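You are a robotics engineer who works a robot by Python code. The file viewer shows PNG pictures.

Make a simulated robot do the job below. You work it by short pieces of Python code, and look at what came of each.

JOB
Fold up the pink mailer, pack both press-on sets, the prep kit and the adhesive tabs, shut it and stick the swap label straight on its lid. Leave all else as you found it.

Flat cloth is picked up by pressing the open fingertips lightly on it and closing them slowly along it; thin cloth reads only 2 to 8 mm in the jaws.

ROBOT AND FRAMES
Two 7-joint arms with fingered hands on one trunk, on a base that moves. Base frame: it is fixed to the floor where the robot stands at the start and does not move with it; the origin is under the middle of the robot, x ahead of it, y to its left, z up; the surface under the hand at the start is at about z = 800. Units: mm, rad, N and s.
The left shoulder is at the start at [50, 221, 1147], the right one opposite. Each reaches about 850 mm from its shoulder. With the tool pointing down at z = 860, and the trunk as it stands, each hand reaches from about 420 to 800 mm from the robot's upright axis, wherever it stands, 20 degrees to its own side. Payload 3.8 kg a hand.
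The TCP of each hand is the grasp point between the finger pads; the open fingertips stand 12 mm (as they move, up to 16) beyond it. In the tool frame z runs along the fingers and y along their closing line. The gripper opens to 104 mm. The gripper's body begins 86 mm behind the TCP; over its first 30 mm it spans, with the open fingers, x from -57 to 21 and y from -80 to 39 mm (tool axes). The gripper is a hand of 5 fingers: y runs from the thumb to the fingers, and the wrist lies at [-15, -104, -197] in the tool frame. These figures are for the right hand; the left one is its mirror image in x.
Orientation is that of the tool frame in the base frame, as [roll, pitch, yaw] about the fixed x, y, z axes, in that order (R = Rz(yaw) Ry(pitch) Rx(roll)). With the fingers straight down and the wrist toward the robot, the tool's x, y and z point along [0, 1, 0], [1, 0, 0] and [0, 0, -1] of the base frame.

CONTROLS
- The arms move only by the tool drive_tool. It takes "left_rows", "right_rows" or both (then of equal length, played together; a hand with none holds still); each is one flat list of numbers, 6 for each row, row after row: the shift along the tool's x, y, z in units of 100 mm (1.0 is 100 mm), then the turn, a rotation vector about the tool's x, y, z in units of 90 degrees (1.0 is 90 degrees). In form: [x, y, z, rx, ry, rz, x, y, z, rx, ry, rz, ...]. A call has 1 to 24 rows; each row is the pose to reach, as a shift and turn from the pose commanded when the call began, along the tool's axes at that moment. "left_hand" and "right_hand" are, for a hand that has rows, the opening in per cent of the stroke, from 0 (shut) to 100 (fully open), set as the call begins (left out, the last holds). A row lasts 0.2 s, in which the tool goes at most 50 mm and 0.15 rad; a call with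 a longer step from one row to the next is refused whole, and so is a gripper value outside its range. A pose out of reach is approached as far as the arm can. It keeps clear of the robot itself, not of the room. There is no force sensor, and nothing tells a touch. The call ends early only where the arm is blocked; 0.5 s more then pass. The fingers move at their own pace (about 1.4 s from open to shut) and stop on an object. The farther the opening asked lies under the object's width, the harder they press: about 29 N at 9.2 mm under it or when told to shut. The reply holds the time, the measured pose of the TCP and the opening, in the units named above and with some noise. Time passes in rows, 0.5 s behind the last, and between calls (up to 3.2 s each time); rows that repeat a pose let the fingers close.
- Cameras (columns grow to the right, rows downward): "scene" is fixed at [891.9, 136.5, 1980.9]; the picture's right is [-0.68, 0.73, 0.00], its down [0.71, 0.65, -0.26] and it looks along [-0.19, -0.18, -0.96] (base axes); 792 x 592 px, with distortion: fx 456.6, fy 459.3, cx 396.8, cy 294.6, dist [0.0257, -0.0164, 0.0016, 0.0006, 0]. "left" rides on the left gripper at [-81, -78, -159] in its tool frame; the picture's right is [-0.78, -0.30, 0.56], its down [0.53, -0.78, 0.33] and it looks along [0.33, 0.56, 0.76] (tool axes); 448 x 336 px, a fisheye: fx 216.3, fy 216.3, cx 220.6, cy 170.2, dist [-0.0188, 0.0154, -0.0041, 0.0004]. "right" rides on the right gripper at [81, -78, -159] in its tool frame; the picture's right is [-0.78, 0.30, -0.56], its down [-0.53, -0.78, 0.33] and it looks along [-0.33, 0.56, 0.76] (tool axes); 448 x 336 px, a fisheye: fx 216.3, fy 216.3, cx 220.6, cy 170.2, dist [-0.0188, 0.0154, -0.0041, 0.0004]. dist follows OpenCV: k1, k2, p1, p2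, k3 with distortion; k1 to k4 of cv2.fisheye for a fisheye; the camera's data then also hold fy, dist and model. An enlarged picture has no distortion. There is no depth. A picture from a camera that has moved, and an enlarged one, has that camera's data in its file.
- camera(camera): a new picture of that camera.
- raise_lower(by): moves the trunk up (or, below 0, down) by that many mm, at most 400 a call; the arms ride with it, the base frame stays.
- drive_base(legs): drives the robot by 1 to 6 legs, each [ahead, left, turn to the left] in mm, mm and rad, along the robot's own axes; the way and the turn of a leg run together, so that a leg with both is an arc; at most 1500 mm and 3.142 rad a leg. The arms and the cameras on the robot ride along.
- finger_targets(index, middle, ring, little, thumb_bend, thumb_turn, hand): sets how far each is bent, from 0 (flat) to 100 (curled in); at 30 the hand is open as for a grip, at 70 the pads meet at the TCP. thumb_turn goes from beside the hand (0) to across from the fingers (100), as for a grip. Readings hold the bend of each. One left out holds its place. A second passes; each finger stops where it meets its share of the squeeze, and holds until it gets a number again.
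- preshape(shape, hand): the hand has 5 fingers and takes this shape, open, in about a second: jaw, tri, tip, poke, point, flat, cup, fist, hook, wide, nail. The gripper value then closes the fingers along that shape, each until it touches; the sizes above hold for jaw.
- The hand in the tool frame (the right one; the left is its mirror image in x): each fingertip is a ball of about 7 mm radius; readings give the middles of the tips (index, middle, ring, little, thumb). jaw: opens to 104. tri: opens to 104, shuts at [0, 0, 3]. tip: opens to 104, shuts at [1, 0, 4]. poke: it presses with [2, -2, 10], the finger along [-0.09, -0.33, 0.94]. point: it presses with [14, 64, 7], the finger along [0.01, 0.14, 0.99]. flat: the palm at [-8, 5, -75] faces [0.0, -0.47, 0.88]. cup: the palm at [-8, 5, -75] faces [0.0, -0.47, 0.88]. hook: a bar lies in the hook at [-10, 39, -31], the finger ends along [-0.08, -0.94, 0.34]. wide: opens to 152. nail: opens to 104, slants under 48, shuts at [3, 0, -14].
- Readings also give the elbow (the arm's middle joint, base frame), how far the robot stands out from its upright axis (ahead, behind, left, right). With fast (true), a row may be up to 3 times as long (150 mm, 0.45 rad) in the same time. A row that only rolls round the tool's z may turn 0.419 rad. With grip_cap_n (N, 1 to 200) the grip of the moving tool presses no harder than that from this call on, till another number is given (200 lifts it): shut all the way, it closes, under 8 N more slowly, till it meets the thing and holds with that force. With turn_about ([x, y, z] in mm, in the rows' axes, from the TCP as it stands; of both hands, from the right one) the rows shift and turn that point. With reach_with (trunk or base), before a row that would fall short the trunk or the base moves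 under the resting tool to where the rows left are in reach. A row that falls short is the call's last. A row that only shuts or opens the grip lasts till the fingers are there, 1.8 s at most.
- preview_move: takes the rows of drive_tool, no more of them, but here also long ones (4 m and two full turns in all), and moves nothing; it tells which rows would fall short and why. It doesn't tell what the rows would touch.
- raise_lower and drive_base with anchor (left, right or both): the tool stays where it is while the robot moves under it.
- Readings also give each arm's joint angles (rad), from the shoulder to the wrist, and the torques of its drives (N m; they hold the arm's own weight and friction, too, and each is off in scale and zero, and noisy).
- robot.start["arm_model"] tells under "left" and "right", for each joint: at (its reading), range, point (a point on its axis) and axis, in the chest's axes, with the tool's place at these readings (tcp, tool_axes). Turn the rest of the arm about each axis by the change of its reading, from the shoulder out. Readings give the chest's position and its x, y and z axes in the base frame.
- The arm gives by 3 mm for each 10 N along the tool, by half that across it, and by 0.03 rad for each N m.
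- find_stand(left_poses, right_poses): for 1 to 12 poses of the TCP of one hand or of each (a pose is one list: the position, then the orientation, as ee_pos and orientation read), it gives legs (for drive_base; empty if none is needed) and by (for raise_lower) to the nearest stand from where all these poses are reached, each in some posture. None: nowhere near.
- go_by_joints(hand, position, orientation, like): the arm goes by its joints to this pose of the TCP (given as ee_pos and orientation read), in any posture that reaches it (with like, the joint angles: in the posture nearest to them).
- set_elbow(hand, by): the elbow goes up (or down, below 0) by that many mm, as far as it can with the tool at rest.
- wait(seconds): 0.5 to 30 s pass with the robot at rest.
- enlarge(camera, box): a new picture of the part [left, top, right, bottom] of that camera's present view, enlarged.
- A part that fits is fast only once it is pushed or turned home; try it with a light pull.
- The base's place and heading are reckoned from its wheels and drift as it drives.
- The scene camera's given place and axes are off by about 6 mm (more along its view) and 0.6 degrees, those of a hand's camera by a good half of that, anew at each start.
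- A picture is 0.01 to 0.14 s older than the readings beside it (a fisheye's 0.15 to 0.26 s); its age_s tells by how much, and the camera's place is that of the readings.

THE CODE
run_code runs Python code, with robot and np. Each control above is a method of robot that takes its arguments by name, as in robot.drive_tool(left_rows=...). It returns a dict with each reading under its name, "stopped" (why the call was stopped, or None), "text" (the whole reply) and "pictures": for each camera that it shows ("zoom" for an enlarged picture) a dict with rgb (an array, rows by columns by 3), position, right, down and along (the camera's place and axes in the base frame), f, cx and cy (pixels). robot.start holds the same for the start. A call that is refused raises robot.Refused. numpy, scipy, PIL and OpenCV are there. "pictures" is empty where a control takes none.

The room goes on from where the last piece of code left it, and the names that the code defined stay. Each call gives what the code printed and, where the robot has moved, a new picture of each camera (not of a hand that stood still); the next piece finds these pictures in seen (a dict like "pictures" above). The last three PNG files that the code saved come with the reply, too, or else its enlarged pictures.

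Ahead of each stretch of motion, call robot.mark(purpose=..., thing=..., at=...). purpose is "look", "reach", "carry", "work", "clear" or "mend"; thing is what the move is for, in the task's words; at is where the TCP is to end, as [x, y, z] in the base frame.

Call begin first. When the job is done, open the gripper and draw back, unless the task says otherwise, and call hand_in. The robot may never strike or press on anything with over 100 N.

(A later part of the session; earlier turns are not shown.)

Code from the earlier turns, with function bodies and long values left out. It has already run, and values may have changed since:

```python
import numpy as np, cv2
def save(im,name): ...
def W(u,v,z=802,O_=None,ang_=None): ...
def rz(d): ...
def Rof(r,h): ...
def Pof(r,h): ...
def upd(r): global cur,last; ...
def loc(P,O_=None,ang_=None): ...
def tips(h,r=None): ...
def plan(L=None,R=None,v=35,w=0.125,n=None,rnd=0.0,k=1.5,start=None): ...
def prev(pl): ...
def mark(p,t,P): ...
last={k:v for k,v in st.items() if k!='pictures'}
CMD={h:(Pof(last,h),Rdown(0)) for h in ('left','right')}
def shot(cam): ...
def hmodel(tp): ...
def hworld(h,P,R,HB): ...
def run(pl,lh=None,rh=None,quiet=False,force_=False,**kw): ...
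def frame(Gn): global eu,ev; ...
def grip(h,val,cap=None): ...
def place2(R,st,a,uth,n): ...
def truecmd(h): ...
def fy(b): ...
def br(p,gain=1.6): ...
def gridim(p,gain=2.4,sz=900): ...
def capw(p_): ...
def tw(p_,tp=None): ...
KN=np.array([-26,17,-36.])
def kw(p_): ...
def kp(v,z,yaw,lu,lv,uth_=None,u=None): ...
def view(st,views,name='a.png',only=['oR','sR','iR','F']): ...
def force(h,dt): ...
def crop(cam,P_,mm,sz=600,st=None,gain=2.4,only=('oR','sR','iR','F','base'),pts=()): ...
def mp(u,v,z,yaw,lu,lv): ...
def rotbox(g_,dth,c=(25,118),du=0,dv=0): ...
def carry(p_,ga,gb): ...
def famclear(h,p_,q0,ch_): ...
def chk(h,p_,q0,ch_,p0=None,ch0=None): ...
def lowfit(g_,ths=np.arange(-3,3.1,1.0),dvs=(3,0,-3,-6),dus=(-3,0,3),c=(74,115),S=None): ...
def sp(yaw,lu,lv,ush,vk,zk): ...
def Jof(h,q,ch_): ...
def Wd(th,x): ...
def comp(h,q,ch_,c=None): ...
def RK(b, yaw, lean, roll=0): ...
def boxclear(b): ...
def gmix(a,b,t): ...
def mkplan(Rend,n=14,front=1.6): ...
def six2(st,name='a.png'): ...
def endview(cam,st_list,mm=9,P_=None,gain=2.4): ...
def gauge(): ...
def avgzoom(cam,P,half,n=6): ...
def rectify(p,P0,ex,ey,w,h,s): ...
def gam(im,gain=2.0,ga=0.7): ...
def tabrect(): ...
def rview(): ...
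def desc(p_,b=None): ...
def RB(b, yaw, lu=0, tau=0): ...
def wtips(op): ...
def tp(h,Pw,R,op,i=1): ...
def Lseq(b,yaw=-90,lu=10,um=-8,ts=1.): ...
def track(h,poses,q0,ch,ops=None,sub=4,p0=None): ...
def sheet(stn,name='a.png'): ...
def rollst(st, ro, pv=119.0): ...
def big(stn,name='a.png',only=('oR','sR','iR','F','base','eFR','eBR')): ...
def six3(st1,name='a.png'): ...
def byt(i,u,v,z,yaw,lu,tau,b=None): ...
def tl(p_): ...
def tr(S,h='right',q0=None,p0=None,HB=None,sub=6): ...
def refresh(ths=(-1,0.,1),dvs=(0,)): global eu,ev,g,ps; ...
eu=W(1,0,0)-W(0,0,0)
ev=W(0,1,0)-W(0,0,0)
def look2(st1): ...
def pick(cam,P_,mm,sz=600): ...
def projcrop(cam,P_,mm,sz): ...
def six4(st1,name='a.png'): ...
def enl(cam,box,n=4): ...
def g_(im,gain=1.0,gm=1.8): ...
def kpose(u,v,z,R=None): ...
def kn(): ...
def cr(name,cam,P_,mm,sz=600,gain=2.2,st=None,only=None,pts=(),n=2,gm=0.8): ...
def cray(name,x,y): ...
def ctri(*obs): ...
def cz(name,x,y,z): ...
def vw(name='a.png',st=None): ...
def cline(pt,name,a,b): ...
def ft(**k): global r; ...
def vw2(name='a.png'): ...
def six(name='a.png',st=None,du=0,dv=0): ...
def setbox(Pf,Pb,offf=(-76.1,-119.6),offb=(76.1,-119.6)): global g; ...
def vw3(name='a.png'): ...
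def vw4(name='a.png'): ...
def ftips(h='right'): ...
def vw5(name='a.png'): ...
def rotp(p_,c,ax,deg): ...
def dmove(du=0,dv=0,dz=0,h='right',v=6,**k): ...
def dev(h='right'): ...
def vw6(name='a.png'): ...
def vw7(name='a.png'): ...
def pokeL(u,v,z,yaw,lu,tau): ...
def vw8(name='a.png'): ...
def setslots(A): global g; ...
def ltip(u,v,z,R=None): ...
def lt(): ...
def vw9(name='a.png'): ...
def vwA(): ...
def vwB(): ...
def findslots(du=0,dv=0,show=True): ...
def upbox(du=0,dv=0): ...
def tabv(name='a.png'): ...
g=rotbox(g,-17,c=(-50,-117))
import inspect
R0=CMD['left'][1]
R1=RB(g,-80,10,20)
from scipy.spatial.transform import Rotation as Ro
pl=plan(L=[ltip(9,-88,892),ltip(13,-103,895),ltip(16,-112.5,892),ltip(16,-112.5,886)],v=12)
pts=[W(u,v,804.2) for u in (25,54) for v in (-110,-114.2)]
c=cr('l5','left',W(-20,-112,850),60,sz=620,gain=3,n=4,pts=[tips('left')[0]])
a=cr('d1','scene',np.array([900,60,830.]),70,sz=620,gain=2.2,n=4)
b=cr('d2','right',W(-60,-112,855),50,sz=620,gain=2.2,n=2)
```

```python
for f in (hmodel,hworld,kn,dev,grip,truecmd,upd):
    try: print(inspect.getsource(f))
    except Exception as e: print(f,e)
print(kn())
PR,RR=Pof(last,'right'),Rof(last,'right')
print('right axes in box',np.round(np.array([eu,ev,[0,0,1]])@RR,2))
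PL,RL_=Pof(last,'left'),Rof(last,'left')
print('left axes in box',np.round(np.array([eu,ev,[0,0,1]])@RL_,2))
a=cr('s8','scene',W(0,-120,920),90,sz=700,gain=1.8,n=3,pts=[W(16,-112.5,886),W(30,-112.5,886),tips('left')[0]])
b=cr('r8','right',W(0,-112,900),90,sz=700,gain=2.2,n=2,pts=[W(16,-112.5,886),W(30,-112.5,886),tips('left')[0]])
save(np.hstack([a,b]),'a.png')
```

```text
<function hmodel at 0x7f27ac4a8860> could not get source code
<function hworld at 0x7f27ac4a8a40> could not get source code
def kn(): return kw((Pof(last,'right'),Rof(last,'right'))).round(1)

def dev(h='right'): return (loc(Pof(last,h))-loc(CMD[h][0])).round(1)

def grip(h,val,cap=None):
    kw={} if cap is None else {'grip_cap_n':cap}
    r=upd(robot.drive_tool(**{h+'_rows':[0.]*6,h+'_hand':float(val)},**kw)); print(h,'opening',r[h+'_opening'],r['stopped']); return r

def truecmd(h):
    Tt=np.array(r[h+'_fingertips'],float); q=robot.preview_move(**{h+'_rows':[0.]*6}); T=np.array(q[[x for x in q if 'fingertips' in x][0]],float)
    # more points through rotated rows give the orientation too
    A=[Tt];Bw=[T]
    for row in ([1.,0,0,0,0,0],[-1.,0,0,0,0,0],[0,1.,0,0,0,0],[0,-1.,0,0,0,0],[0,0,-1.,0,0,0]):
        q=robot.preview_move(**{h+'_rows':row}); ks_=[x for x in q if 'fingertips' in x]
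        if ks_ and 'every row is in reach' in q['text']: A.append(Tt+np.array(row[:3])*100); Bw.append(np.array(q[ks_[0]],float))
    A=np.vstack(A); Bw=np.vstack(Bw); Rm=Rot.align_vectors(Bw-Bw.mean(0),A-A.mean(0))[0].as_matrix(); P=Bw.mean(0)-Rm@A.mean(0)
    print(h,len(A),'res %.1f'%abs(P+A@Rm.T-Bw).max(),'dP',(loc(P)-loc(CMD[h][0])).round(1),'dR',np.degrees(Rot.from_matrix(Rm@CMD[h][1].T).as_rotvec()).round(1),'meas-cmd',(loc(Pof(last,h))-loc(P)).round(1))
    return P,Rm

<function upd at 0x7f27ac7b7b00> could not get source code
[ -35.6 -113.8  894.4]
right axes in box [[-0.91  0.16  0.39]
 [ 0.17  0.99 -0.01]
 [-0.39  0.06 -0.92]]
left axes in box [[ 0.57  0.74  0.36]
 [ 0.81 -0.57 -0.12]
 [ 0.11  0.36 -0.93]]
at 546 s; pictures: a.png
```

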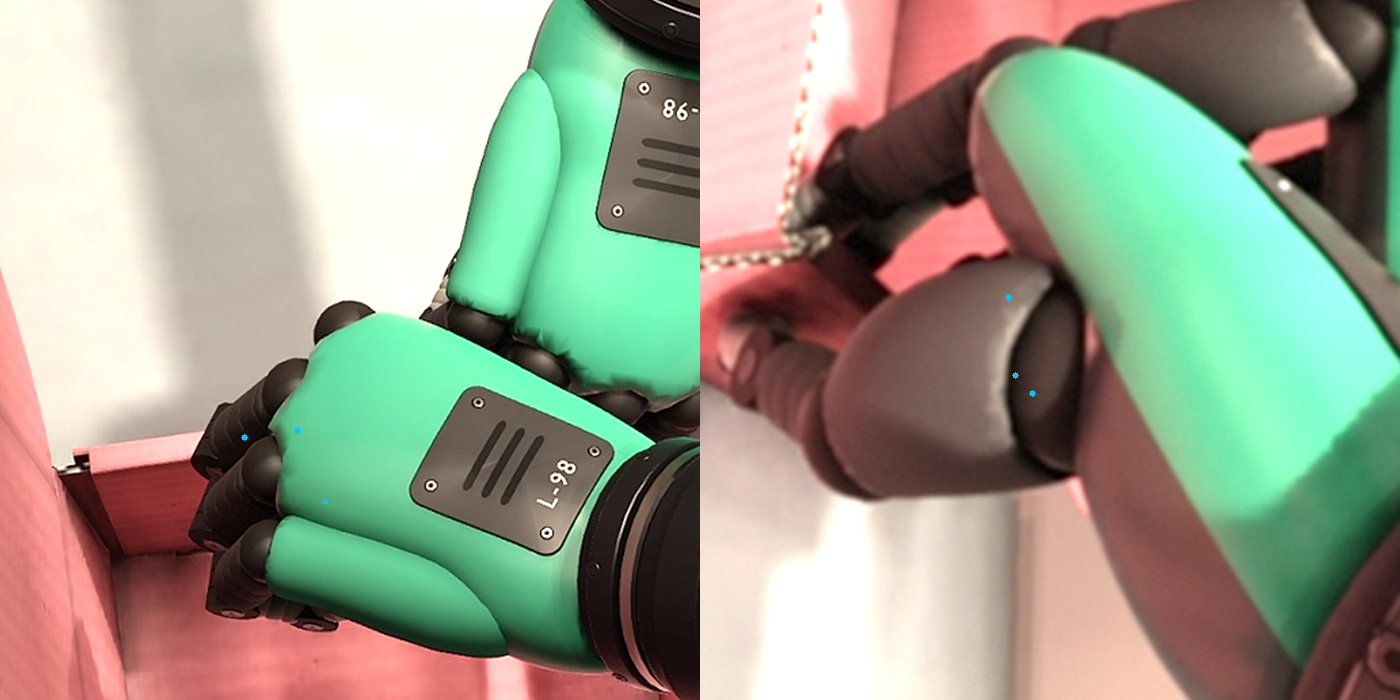

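```python
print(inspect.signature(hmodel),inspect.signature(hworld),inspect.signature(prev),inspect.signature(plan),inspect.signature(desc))
R0=CMD['left'][1]
for dy in (0,-8,-15):
    R1=rz(dy)@R0
    pl=plan(L=[ltip(15,-100,891,R0),ltip(20,-112.5,890,R1),ltip(20,-112.5,875,R1)],v=12)
    try:
        q=prev(pl); print(dy, q if isinstance(q,str) else '')
    except Exception as e: print(dy,e)
```

```text
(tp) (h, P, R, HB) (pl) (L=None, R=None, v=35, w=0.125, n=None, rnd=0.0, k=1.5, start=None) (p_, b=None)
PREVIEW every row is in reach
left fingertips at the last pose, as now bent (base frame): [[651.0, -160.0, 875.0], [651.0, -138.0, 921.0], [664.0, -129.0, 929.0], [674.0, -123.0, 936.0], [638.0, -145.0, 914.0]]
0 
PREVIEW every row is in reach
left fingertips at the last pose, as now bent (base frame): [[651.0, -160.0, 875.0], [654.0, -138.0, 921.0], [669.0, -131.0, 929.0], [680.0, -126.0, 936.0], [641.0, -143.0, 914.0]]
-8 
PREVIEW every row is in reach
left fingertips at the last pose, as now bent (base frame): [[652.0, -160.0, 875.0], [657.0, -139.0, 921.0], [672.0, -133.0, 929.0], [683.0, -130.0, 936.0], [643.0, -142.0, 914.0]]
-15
at 546 s; pictures: scene
```

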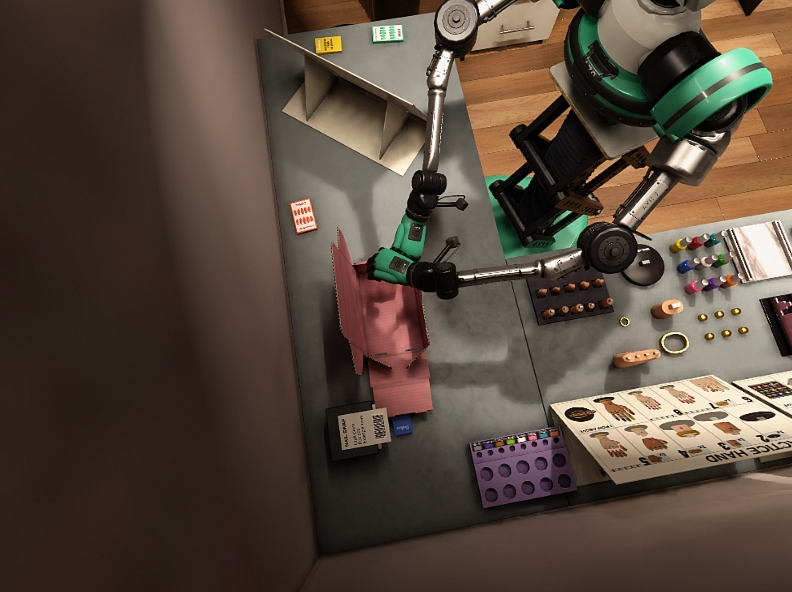

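```python
R0=CMD['left'][1]; R1=rz(-12)@R0
mark('reach','right side wall ridge of the mailer',ltip(20,-112.5,886,R1)[0])
pl=plan(L=[ltip(14,-98,892,rz(-5)@R0),ltip(20,-112,892,R1),ltip(20,-112,886.5,R1)],v=12)
r=run(pl,quiet=True)
print(lt(),dev('left'))
def look1():
    pts=[W(u,v,804.2) for u in (25,54) for v in (-110,-114.2)]
    a=cr('l7','left',W(20,-113,880),22,sz=620,gain=3,n=3,pts=[tips('left')[0]])
    b=cr('s6','scene',W(50,-108,805),22,sz=620,gain=2.8,n=5,pts=pts)
    c=cr('s5','scene',W(60,-114,878),22,sz=620,gain=2.2,n=4,pts=[W(u,v,878) for u in (40,74) for v in (-112,-118.5)])
    save(np.hstack([a,b,c]),'a.png')
look1()
```

```text
[  19.6 -112.3  886.7] [-0.4 -0.3  0.8]
at 547 s; pictures: scene, left, a.png
```

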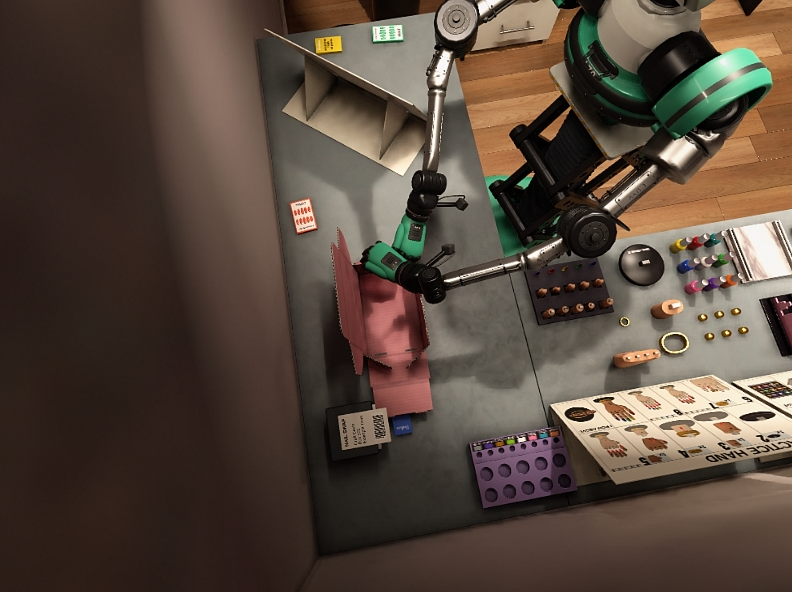

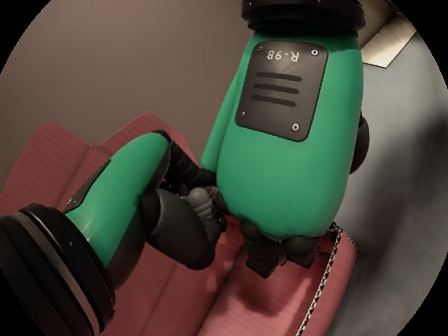

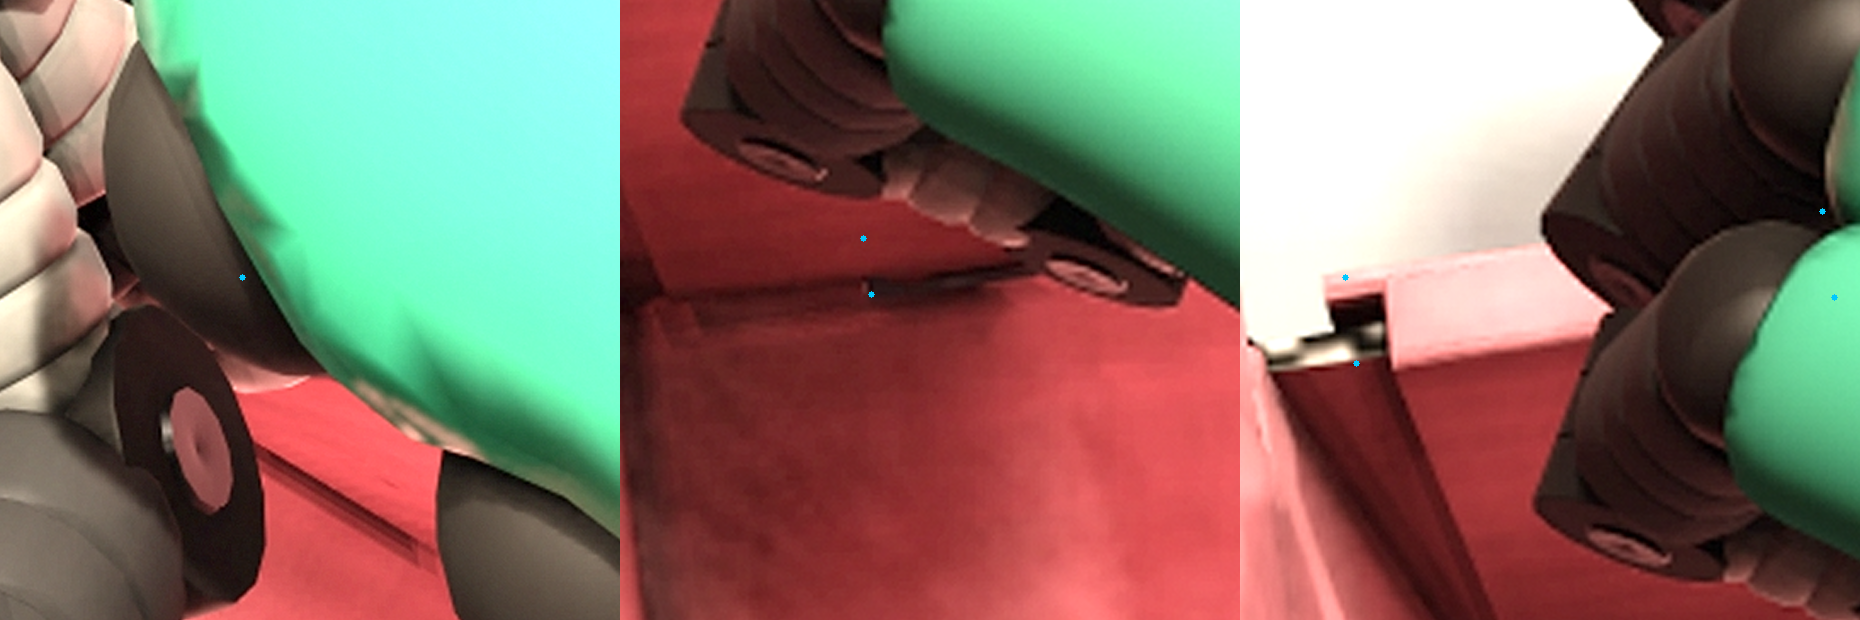

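```python
def look1():
    pts=[W(u,v,804.2) for u in (25,54) for v in (-110,-114.2)]
    a=cr('l7','left',W(38,-108,805),26,sz=620,gain=3,n=4)
    b=cr('s6','scene',W(50,-108,805),22,sz=620,gain=2.8,n=5,pts=pts)
    c=cr('s5','scene',W(60,-114,878),22,sz=620,gain=2.2,n=4,pts=[W(u,v,878) for u in (40,74) for v in (-112,-118.5)])
    d=cr('r5','right',W(-72,-115,876),12,sz=620,gain=3,n=3)
    return np.hstack([a,b,c]),d
A0,D0=look1()
mark('work','right side wall of the mailer, tabs into slots',ltip(20,-112,878)[0])
r=dmove(0,0,-12,h='left',v=5)
print(lt(),dev('left'),dev('right'))
A1,D1=look1()
save(np.vstack([A0,A1]),'a.png'); save(np.hstack([D0,D1]),'b.png')
```

```text
[  20.  -113.9  883.4] [ 0.7 -1.   9.9] [ 0.5 -0.5 -1.1]
at 548 s; pictures: scene, left, a.png, b.png
```

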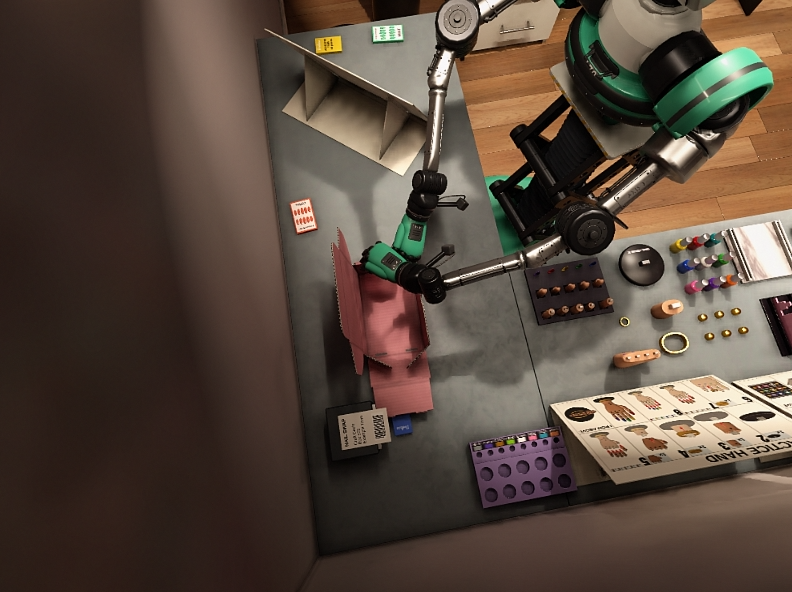

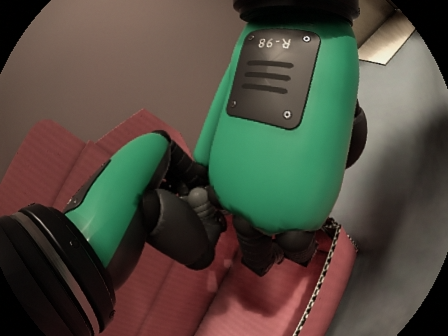

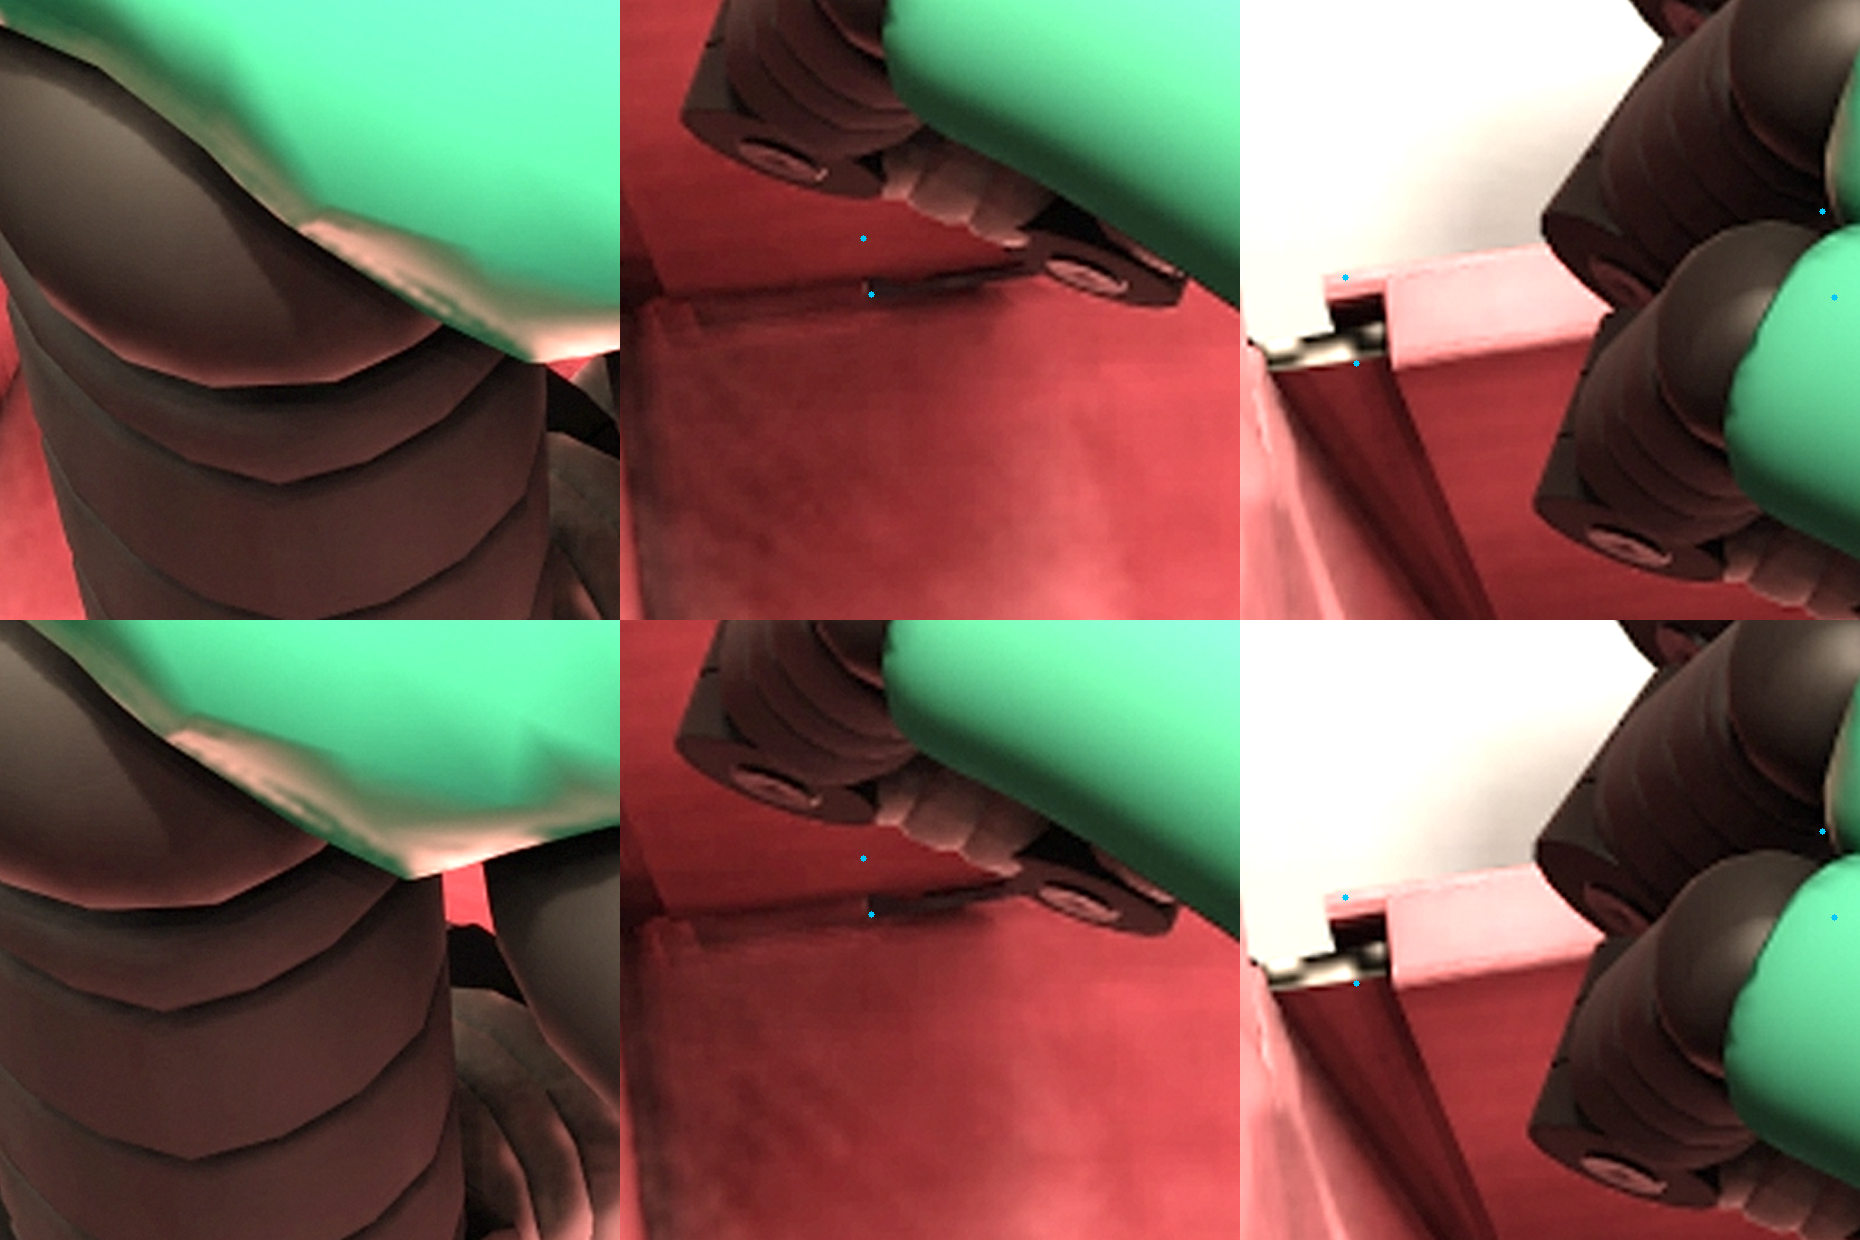

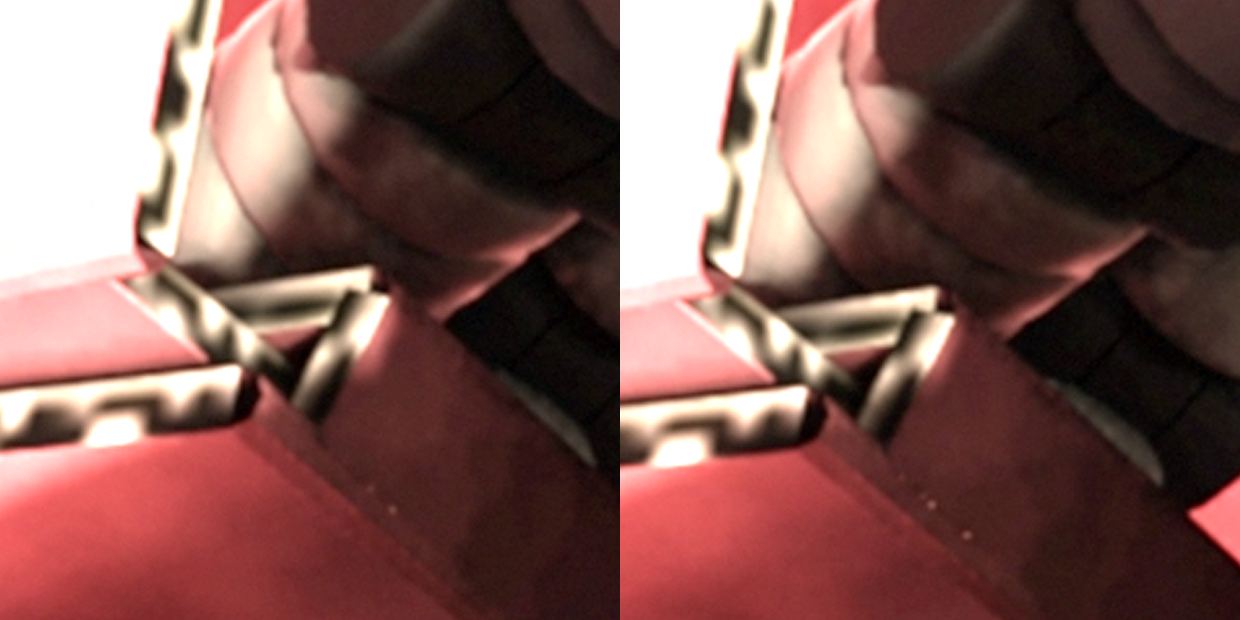

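```python
def look2():
    pts=[W(u,v,804.2) for u in (25,54) for v in (-110,-114.2)]
    b=cr('s6','scene',W(50,-108,805),18,sz=470,gain=2.8,n=5,pts=pts)
    c=cr('s5','scene',W(62,-114,878),16,sz=470,gain=2.2,n=4,pts=[W(u,v,878) for u in (40,74) for v in (-112,-118.5)])
    d=cr('r5','right',W(-72,-115,876),12,sz=470,gain=3,n=3)
    a=cr('l7','left',W(-55,-110,805),20,sz=470,gain=3.5,n=4)
    return np.hstack([a,b,c,d])
A0=look2()
r=dmove(0,1,-8,h='left',v=5)
print(lt(),dev('left'),dev('right'))
A1=look2()
r=upd(robot.drive_tool(right_rows=[0.]*6*2,grip_cap_n=8))
print(lt(),dev('left'),dev('right'),r['right_bend'],r['right_opening'])
A2=look2()
save(np.vstack([A0,A1,A2]),'a.png')
```

```text
[  21.4 -114.9  883.5] [ 0.7 -2.3 17.5] [ 0.1 -1.4 -0.8]
[  25.7 -117.1  882.2] [ 2.  -3.  14.7] [ 0.3 -1.5 -0.6] [58.0, 58.0, 100.0, 100.0, 74.0, 100.0] 5.7
at 550 s; pictures: scene, a.png
```

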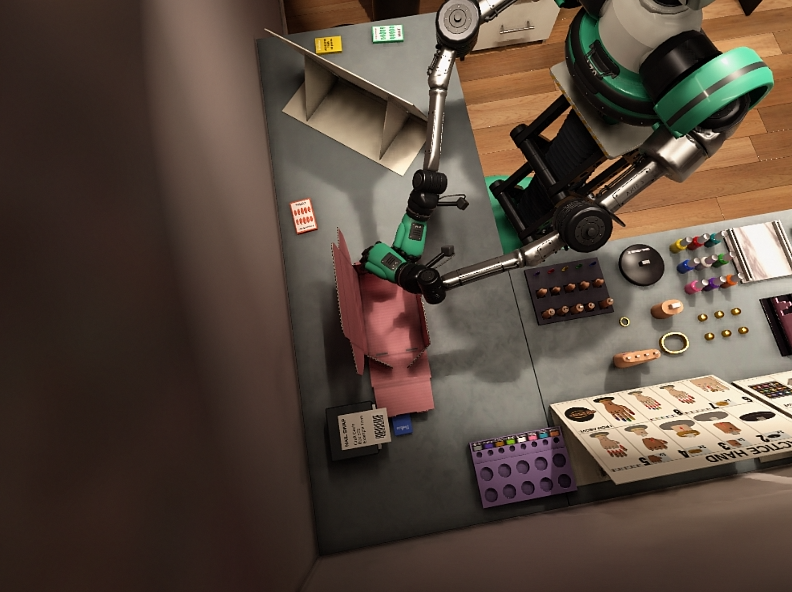

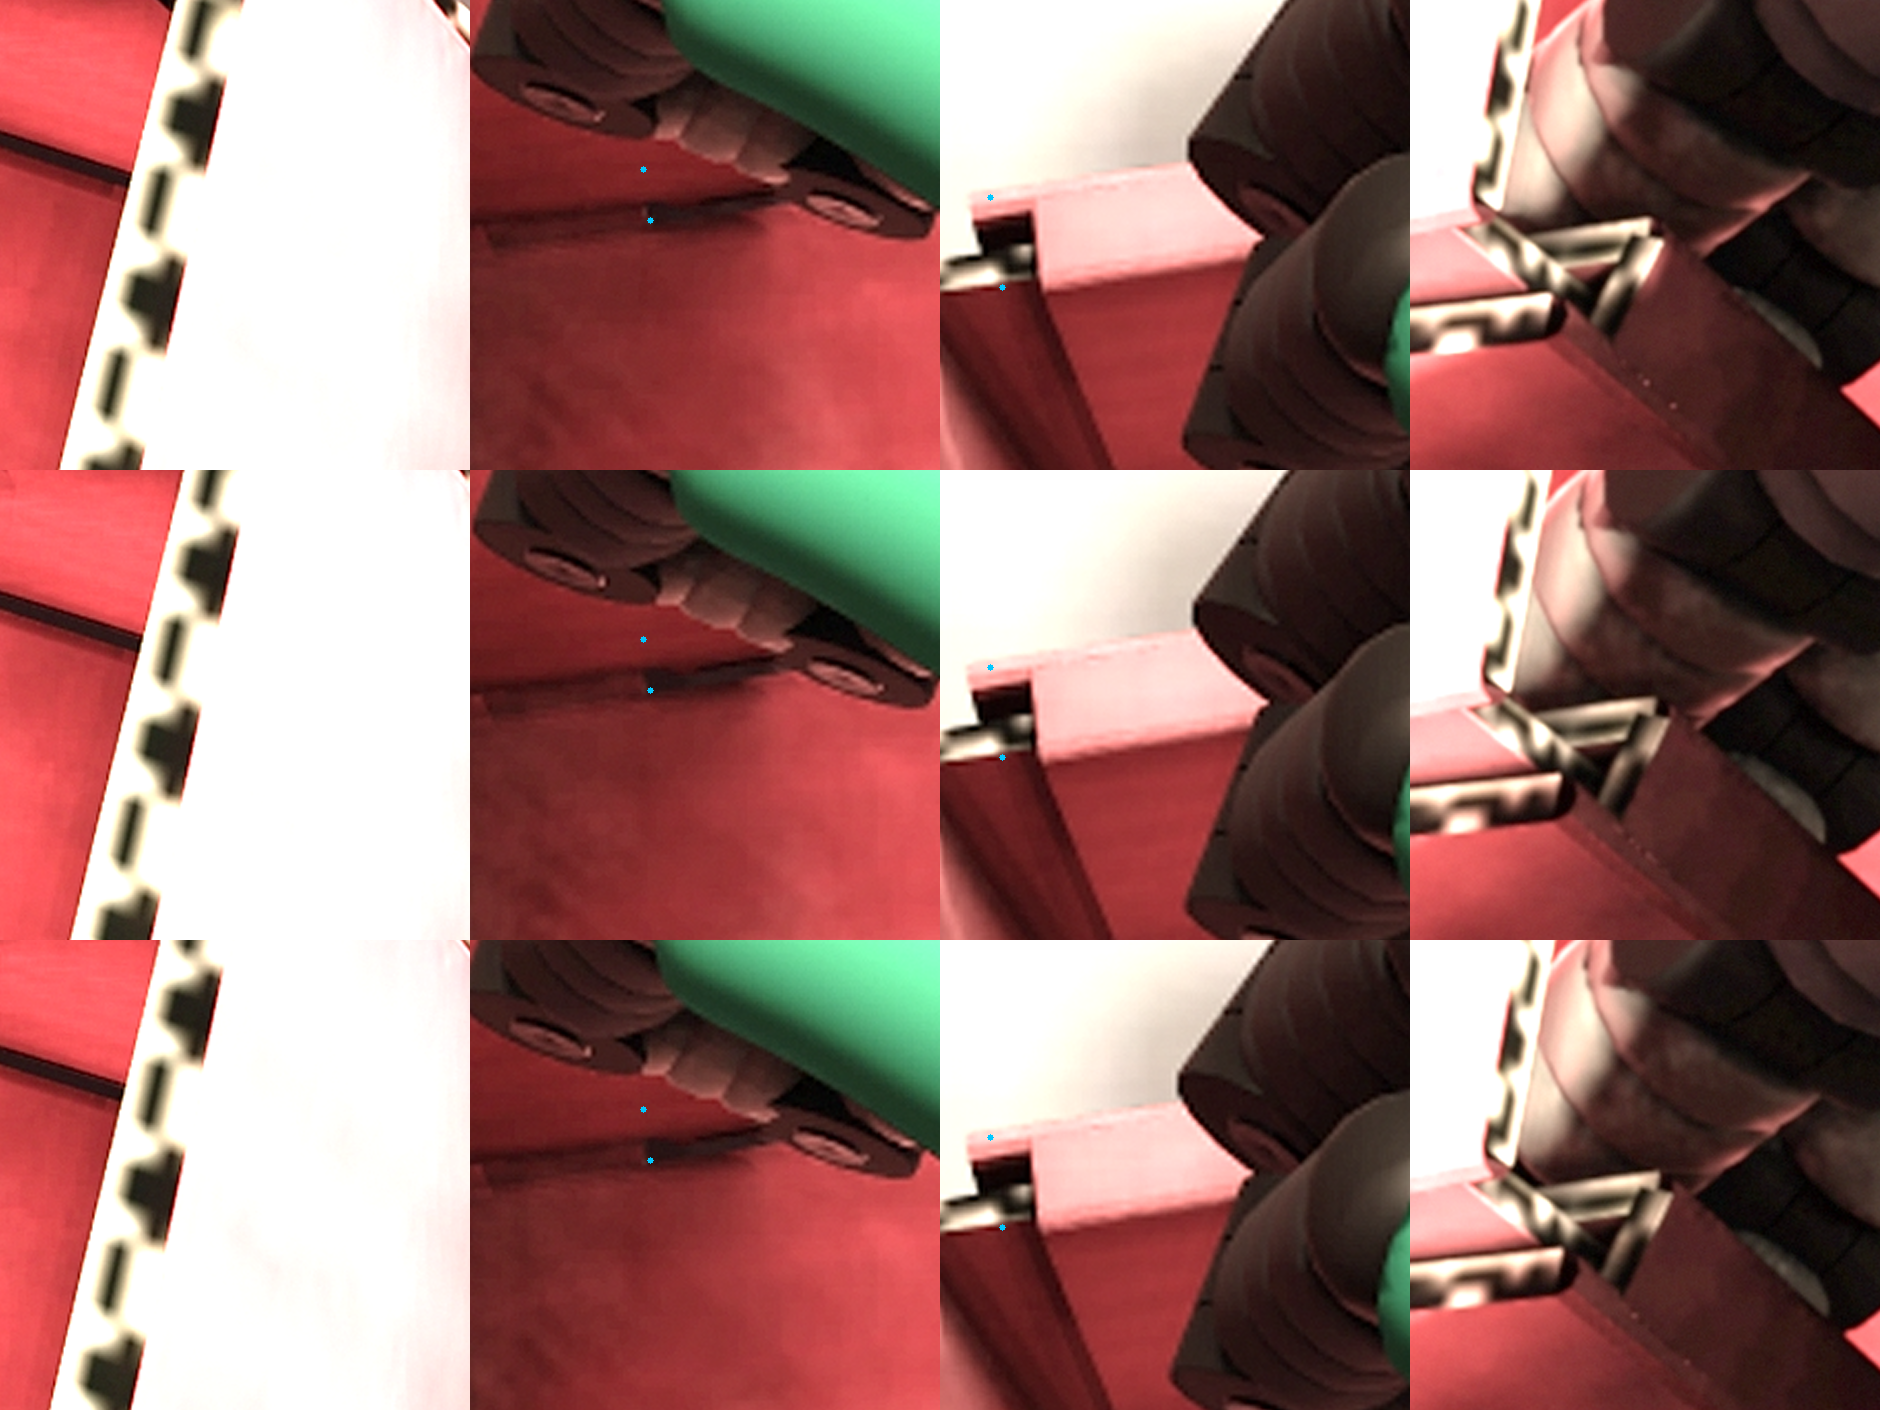

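```python
d=cr('r5','right',W(-72,-115,876),10,sz=900,gain=3.2,n=6)
e=cr('r6','right',W(-72,-118,840),50,sz=900,gain=2.2,n=3)
save(np.hstack([d,e]),'a.png'); print(loc(np.array(shot('right')['position'])))
print(last['left_bend'],last['left_fingertips'][0])
```

```text
[-198.67 -190.29  960.7 ]
[70.0, 93.0, 95.0, 96.0, 100.0, 100.0] [-1.0, 4.2, 3.8]
at 550 s; pictures: a.png
```

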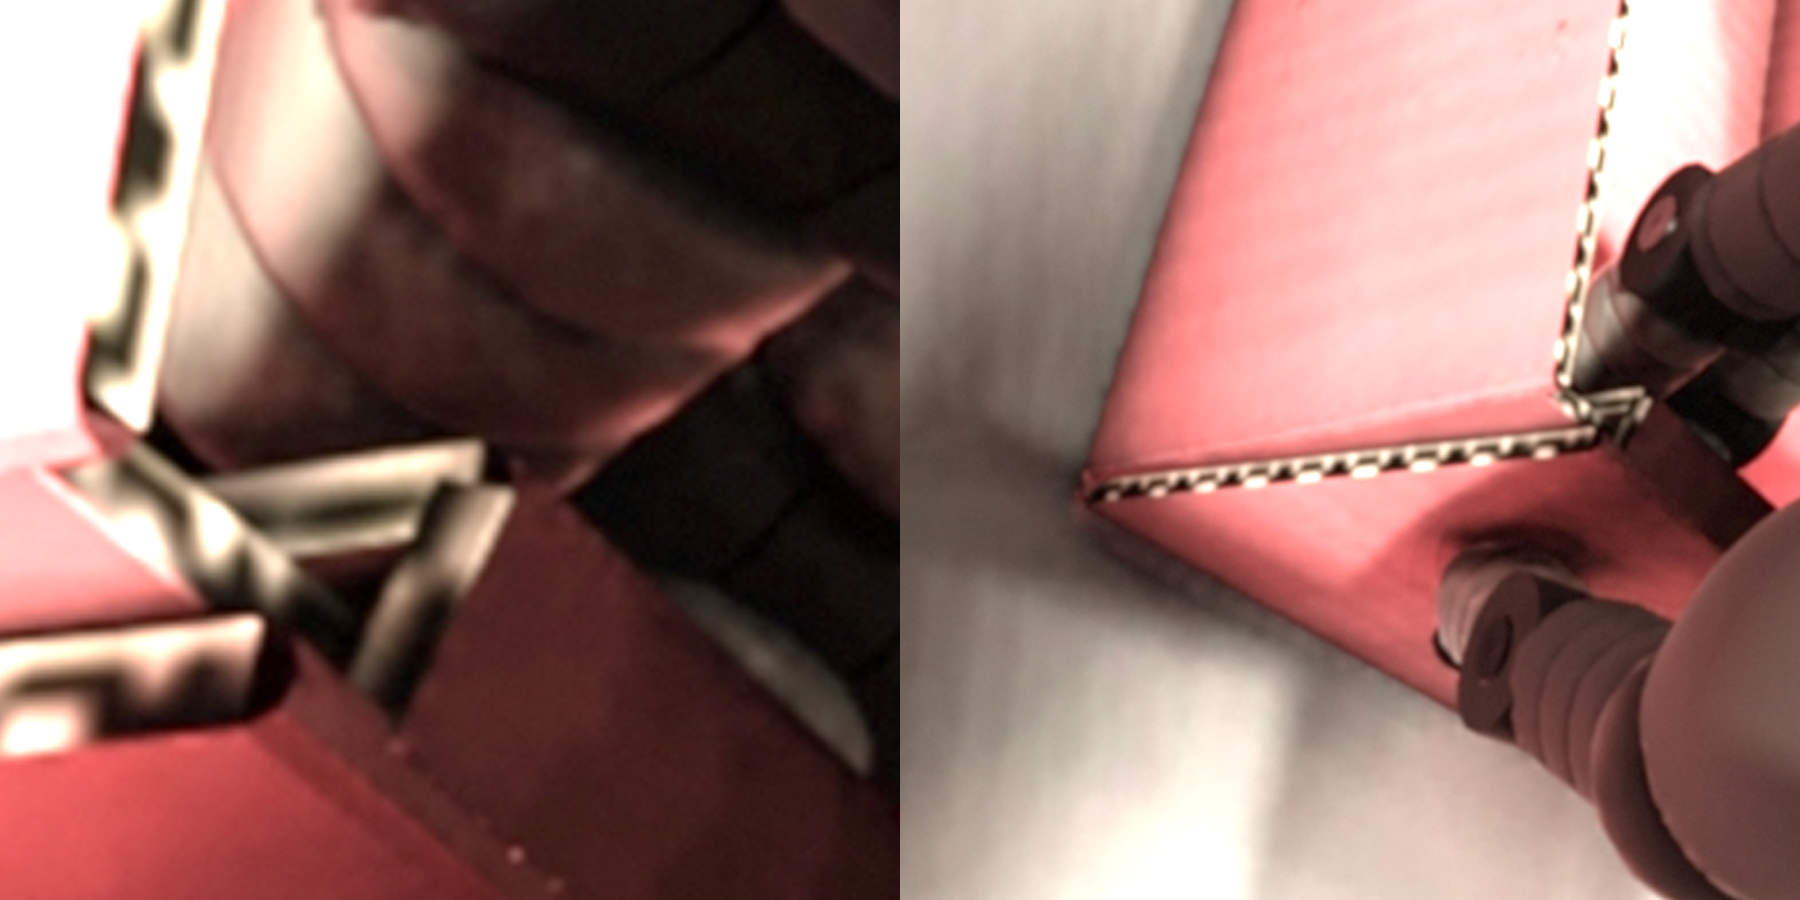

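```python
def cu(name,x,y,u):
    o,d=cray(name,x,y); o2_=loc(o); d2=np.array([d@eu,d@ev,d[2]]); return o2_+d2*(u-o2_[0])/d2[0]
def ang(a,b): d=b-a; return np.degrees(np.arctan2(d[1],d[2])), np.linalg.norm(d)
a,b=cu('r5',388,730,-71.5),cu('r5',513,492,-71.5); print('spine',a.round(1),b.round(1),ang(a,b))
a,b=cu('r5',215,480,-71.5),cu('r5',482,440,-71.5); print('panel',a.round(1),b.round(1),ang(a,b))
a,b=cu('r6',195,502,-74.5),cu('r6',697,447,-74.5); print('outer',a.round(1),b.round(1),ang(a,b))
a,b=cu('r5',0,757,-74.5),cu('r5',245,722,-74.5); print('outer',a.round(1),b.round(1),ang(a,b))
```

```text
Traceback (most recent call last):
  File "code524", line 4, in <module>
    a,b=cu('r5',388,730,-71.5),cu('r5',513,492,-71.5); print('spine',a.round(1),b.round(1),ang(a,b))
        ~~^^^^^^^^^^^^^^^^^^^^
  File "code524", line 2, in cu
    o,d=cray(name,x,y); o2_=loc(o); d2=np.array([d@eu,d@ev,d[2]]); return o2_+d2*(u-o2_[0])/d2[0]
                            ~~~^^^
TypeError: loop of ufunc does not support argument 0 of type function which has no callable cos method
at 550 s; pictures: none, as the robot has not moved
```

```python
def ang2(a,b): d=b-a; return np.degrees(np.arctan2(d[1],d[2])).round(1), np.linalg.norm(d).round(1)
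frame(g); print(ang)
a,b=cu('r5',388,730,-71.5),cu('r5',513,492,-71.5); print('spine',a.round(1),b.round(1),ang2(a,b))
a,b=cu('r5',215,480,-71.5),cu('r5',482,440,-71.5); print('panel',a.round(1),b.round(1),ang2(a,b))
a,b=cu('r6',195,502,-74.5),cu('r6',697,447,-74.5); print('outer',a.round(1),b.round(1),ang2(a,b))
a,b=cu('r5',0,757,-74.5),cu('r5',245,722,-74.5); print('outer',a.round(1),b.round(1),ang2(a,b))
```

```text
-0.6786351650084341
spine [ -71.5 -121.6  875.2] [ -71.5 -116.   877.5] (np.float64(67.9), np.float64(6.0))
panel [ -71.5 -114.7  869.5] [ -71.5 -114.6  876.5] (np.float64(1.3), np.float64(7.0))
outer [ -74.5 -122.4  803.9] [ -74.5 -122.3  874.3] (np.float64(0.1), np.float64(70.4))
outer [ -74.5 -122.8  867.2] [ -74.5 -122.6  873.5] (np.float64(2.0), np.float64(6.3))
at 550 s; pictures: none, as the robot has not moved
```

```python
mark('mend','right side wall ridge of the mailer',ltip(18,-109,870)[0])
pl=plan(L=[ltip(20,-111,884),ltip(18,-109,887),ltip(18,-109,880),ltip(18,-108.5,870)],v=7)
r=run(pl,quiet=True)
print(lt(),dev('left'),dev('right'),r['left_fingertips'][0])
A3=look2(); save(np.vstack([A2,A3]),'a.png')
```

```text
[  16.4 -106.2  869. ] [ 0.   1.8 -1.1] [ 0.5  0.4 -0.3] [-2.6, -1.8, 2.1]
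at 552 s; pictures: scene, left, a.png
```

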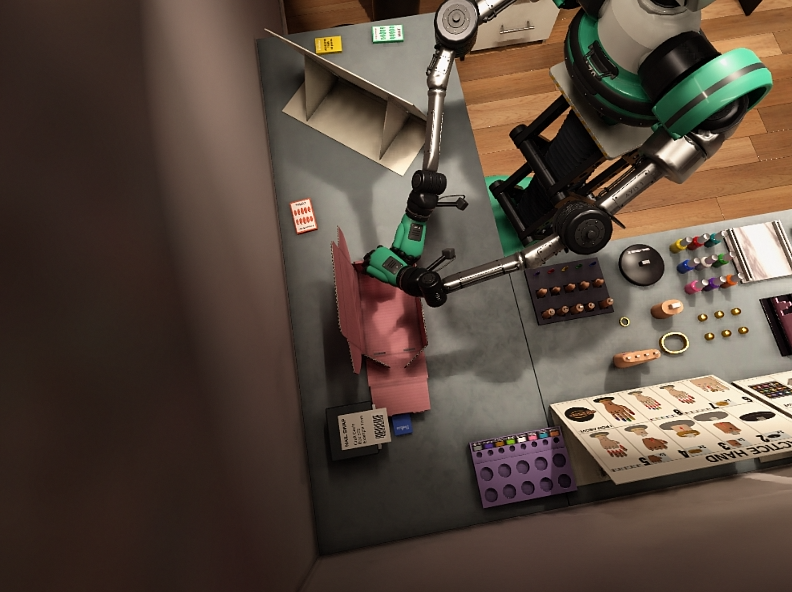

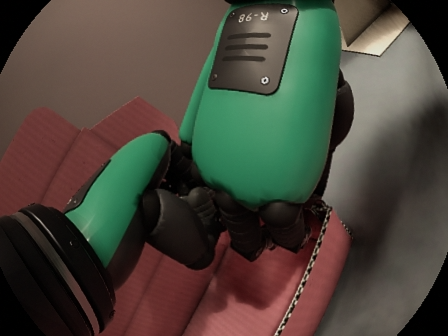

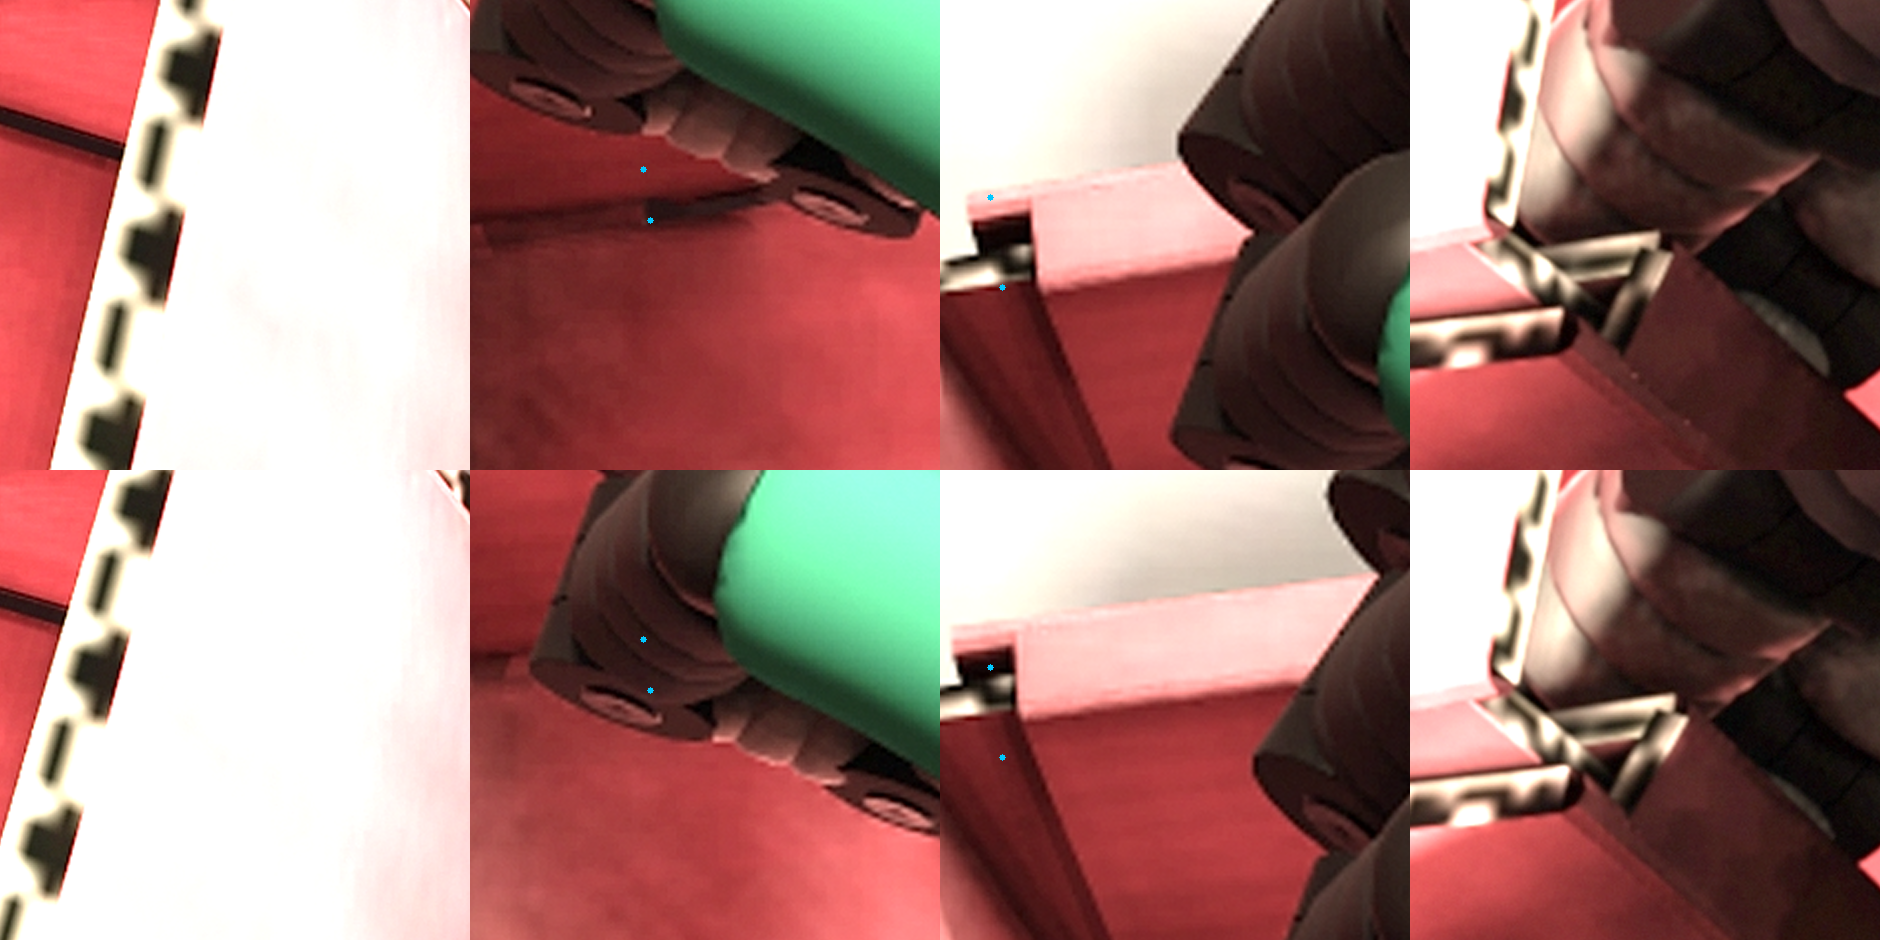

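```python
print(KN)
PL,RL_=Pof(last,'left'),Rof(last,'left')
C=PL+RL_@np.array([25,10,-40])
a=cr('sh','scene',C,40,sz=900,gain=2.6,n=5,pts=list(tips('left')))
b=cr('lh','left',PL+RL_@np.array([0,10,-30]),45,sz=900,gain=3.5,n=3,pts=list(tips('left')))
save(np.hstack([a,b]),'a.png')
print(RL_.T@(np.array(shot('scene')['position'])-PL))
HB=hmodel(np.array(last['left_fingertips'])); print(type(HB),np.shape(HB))
```

```text
[-26.  17. -36.]
[  385.56   129.65 -1100.67]
<class 'numpy.ndarray'> (52, 4)
at 552 s; pictures: a.png
```

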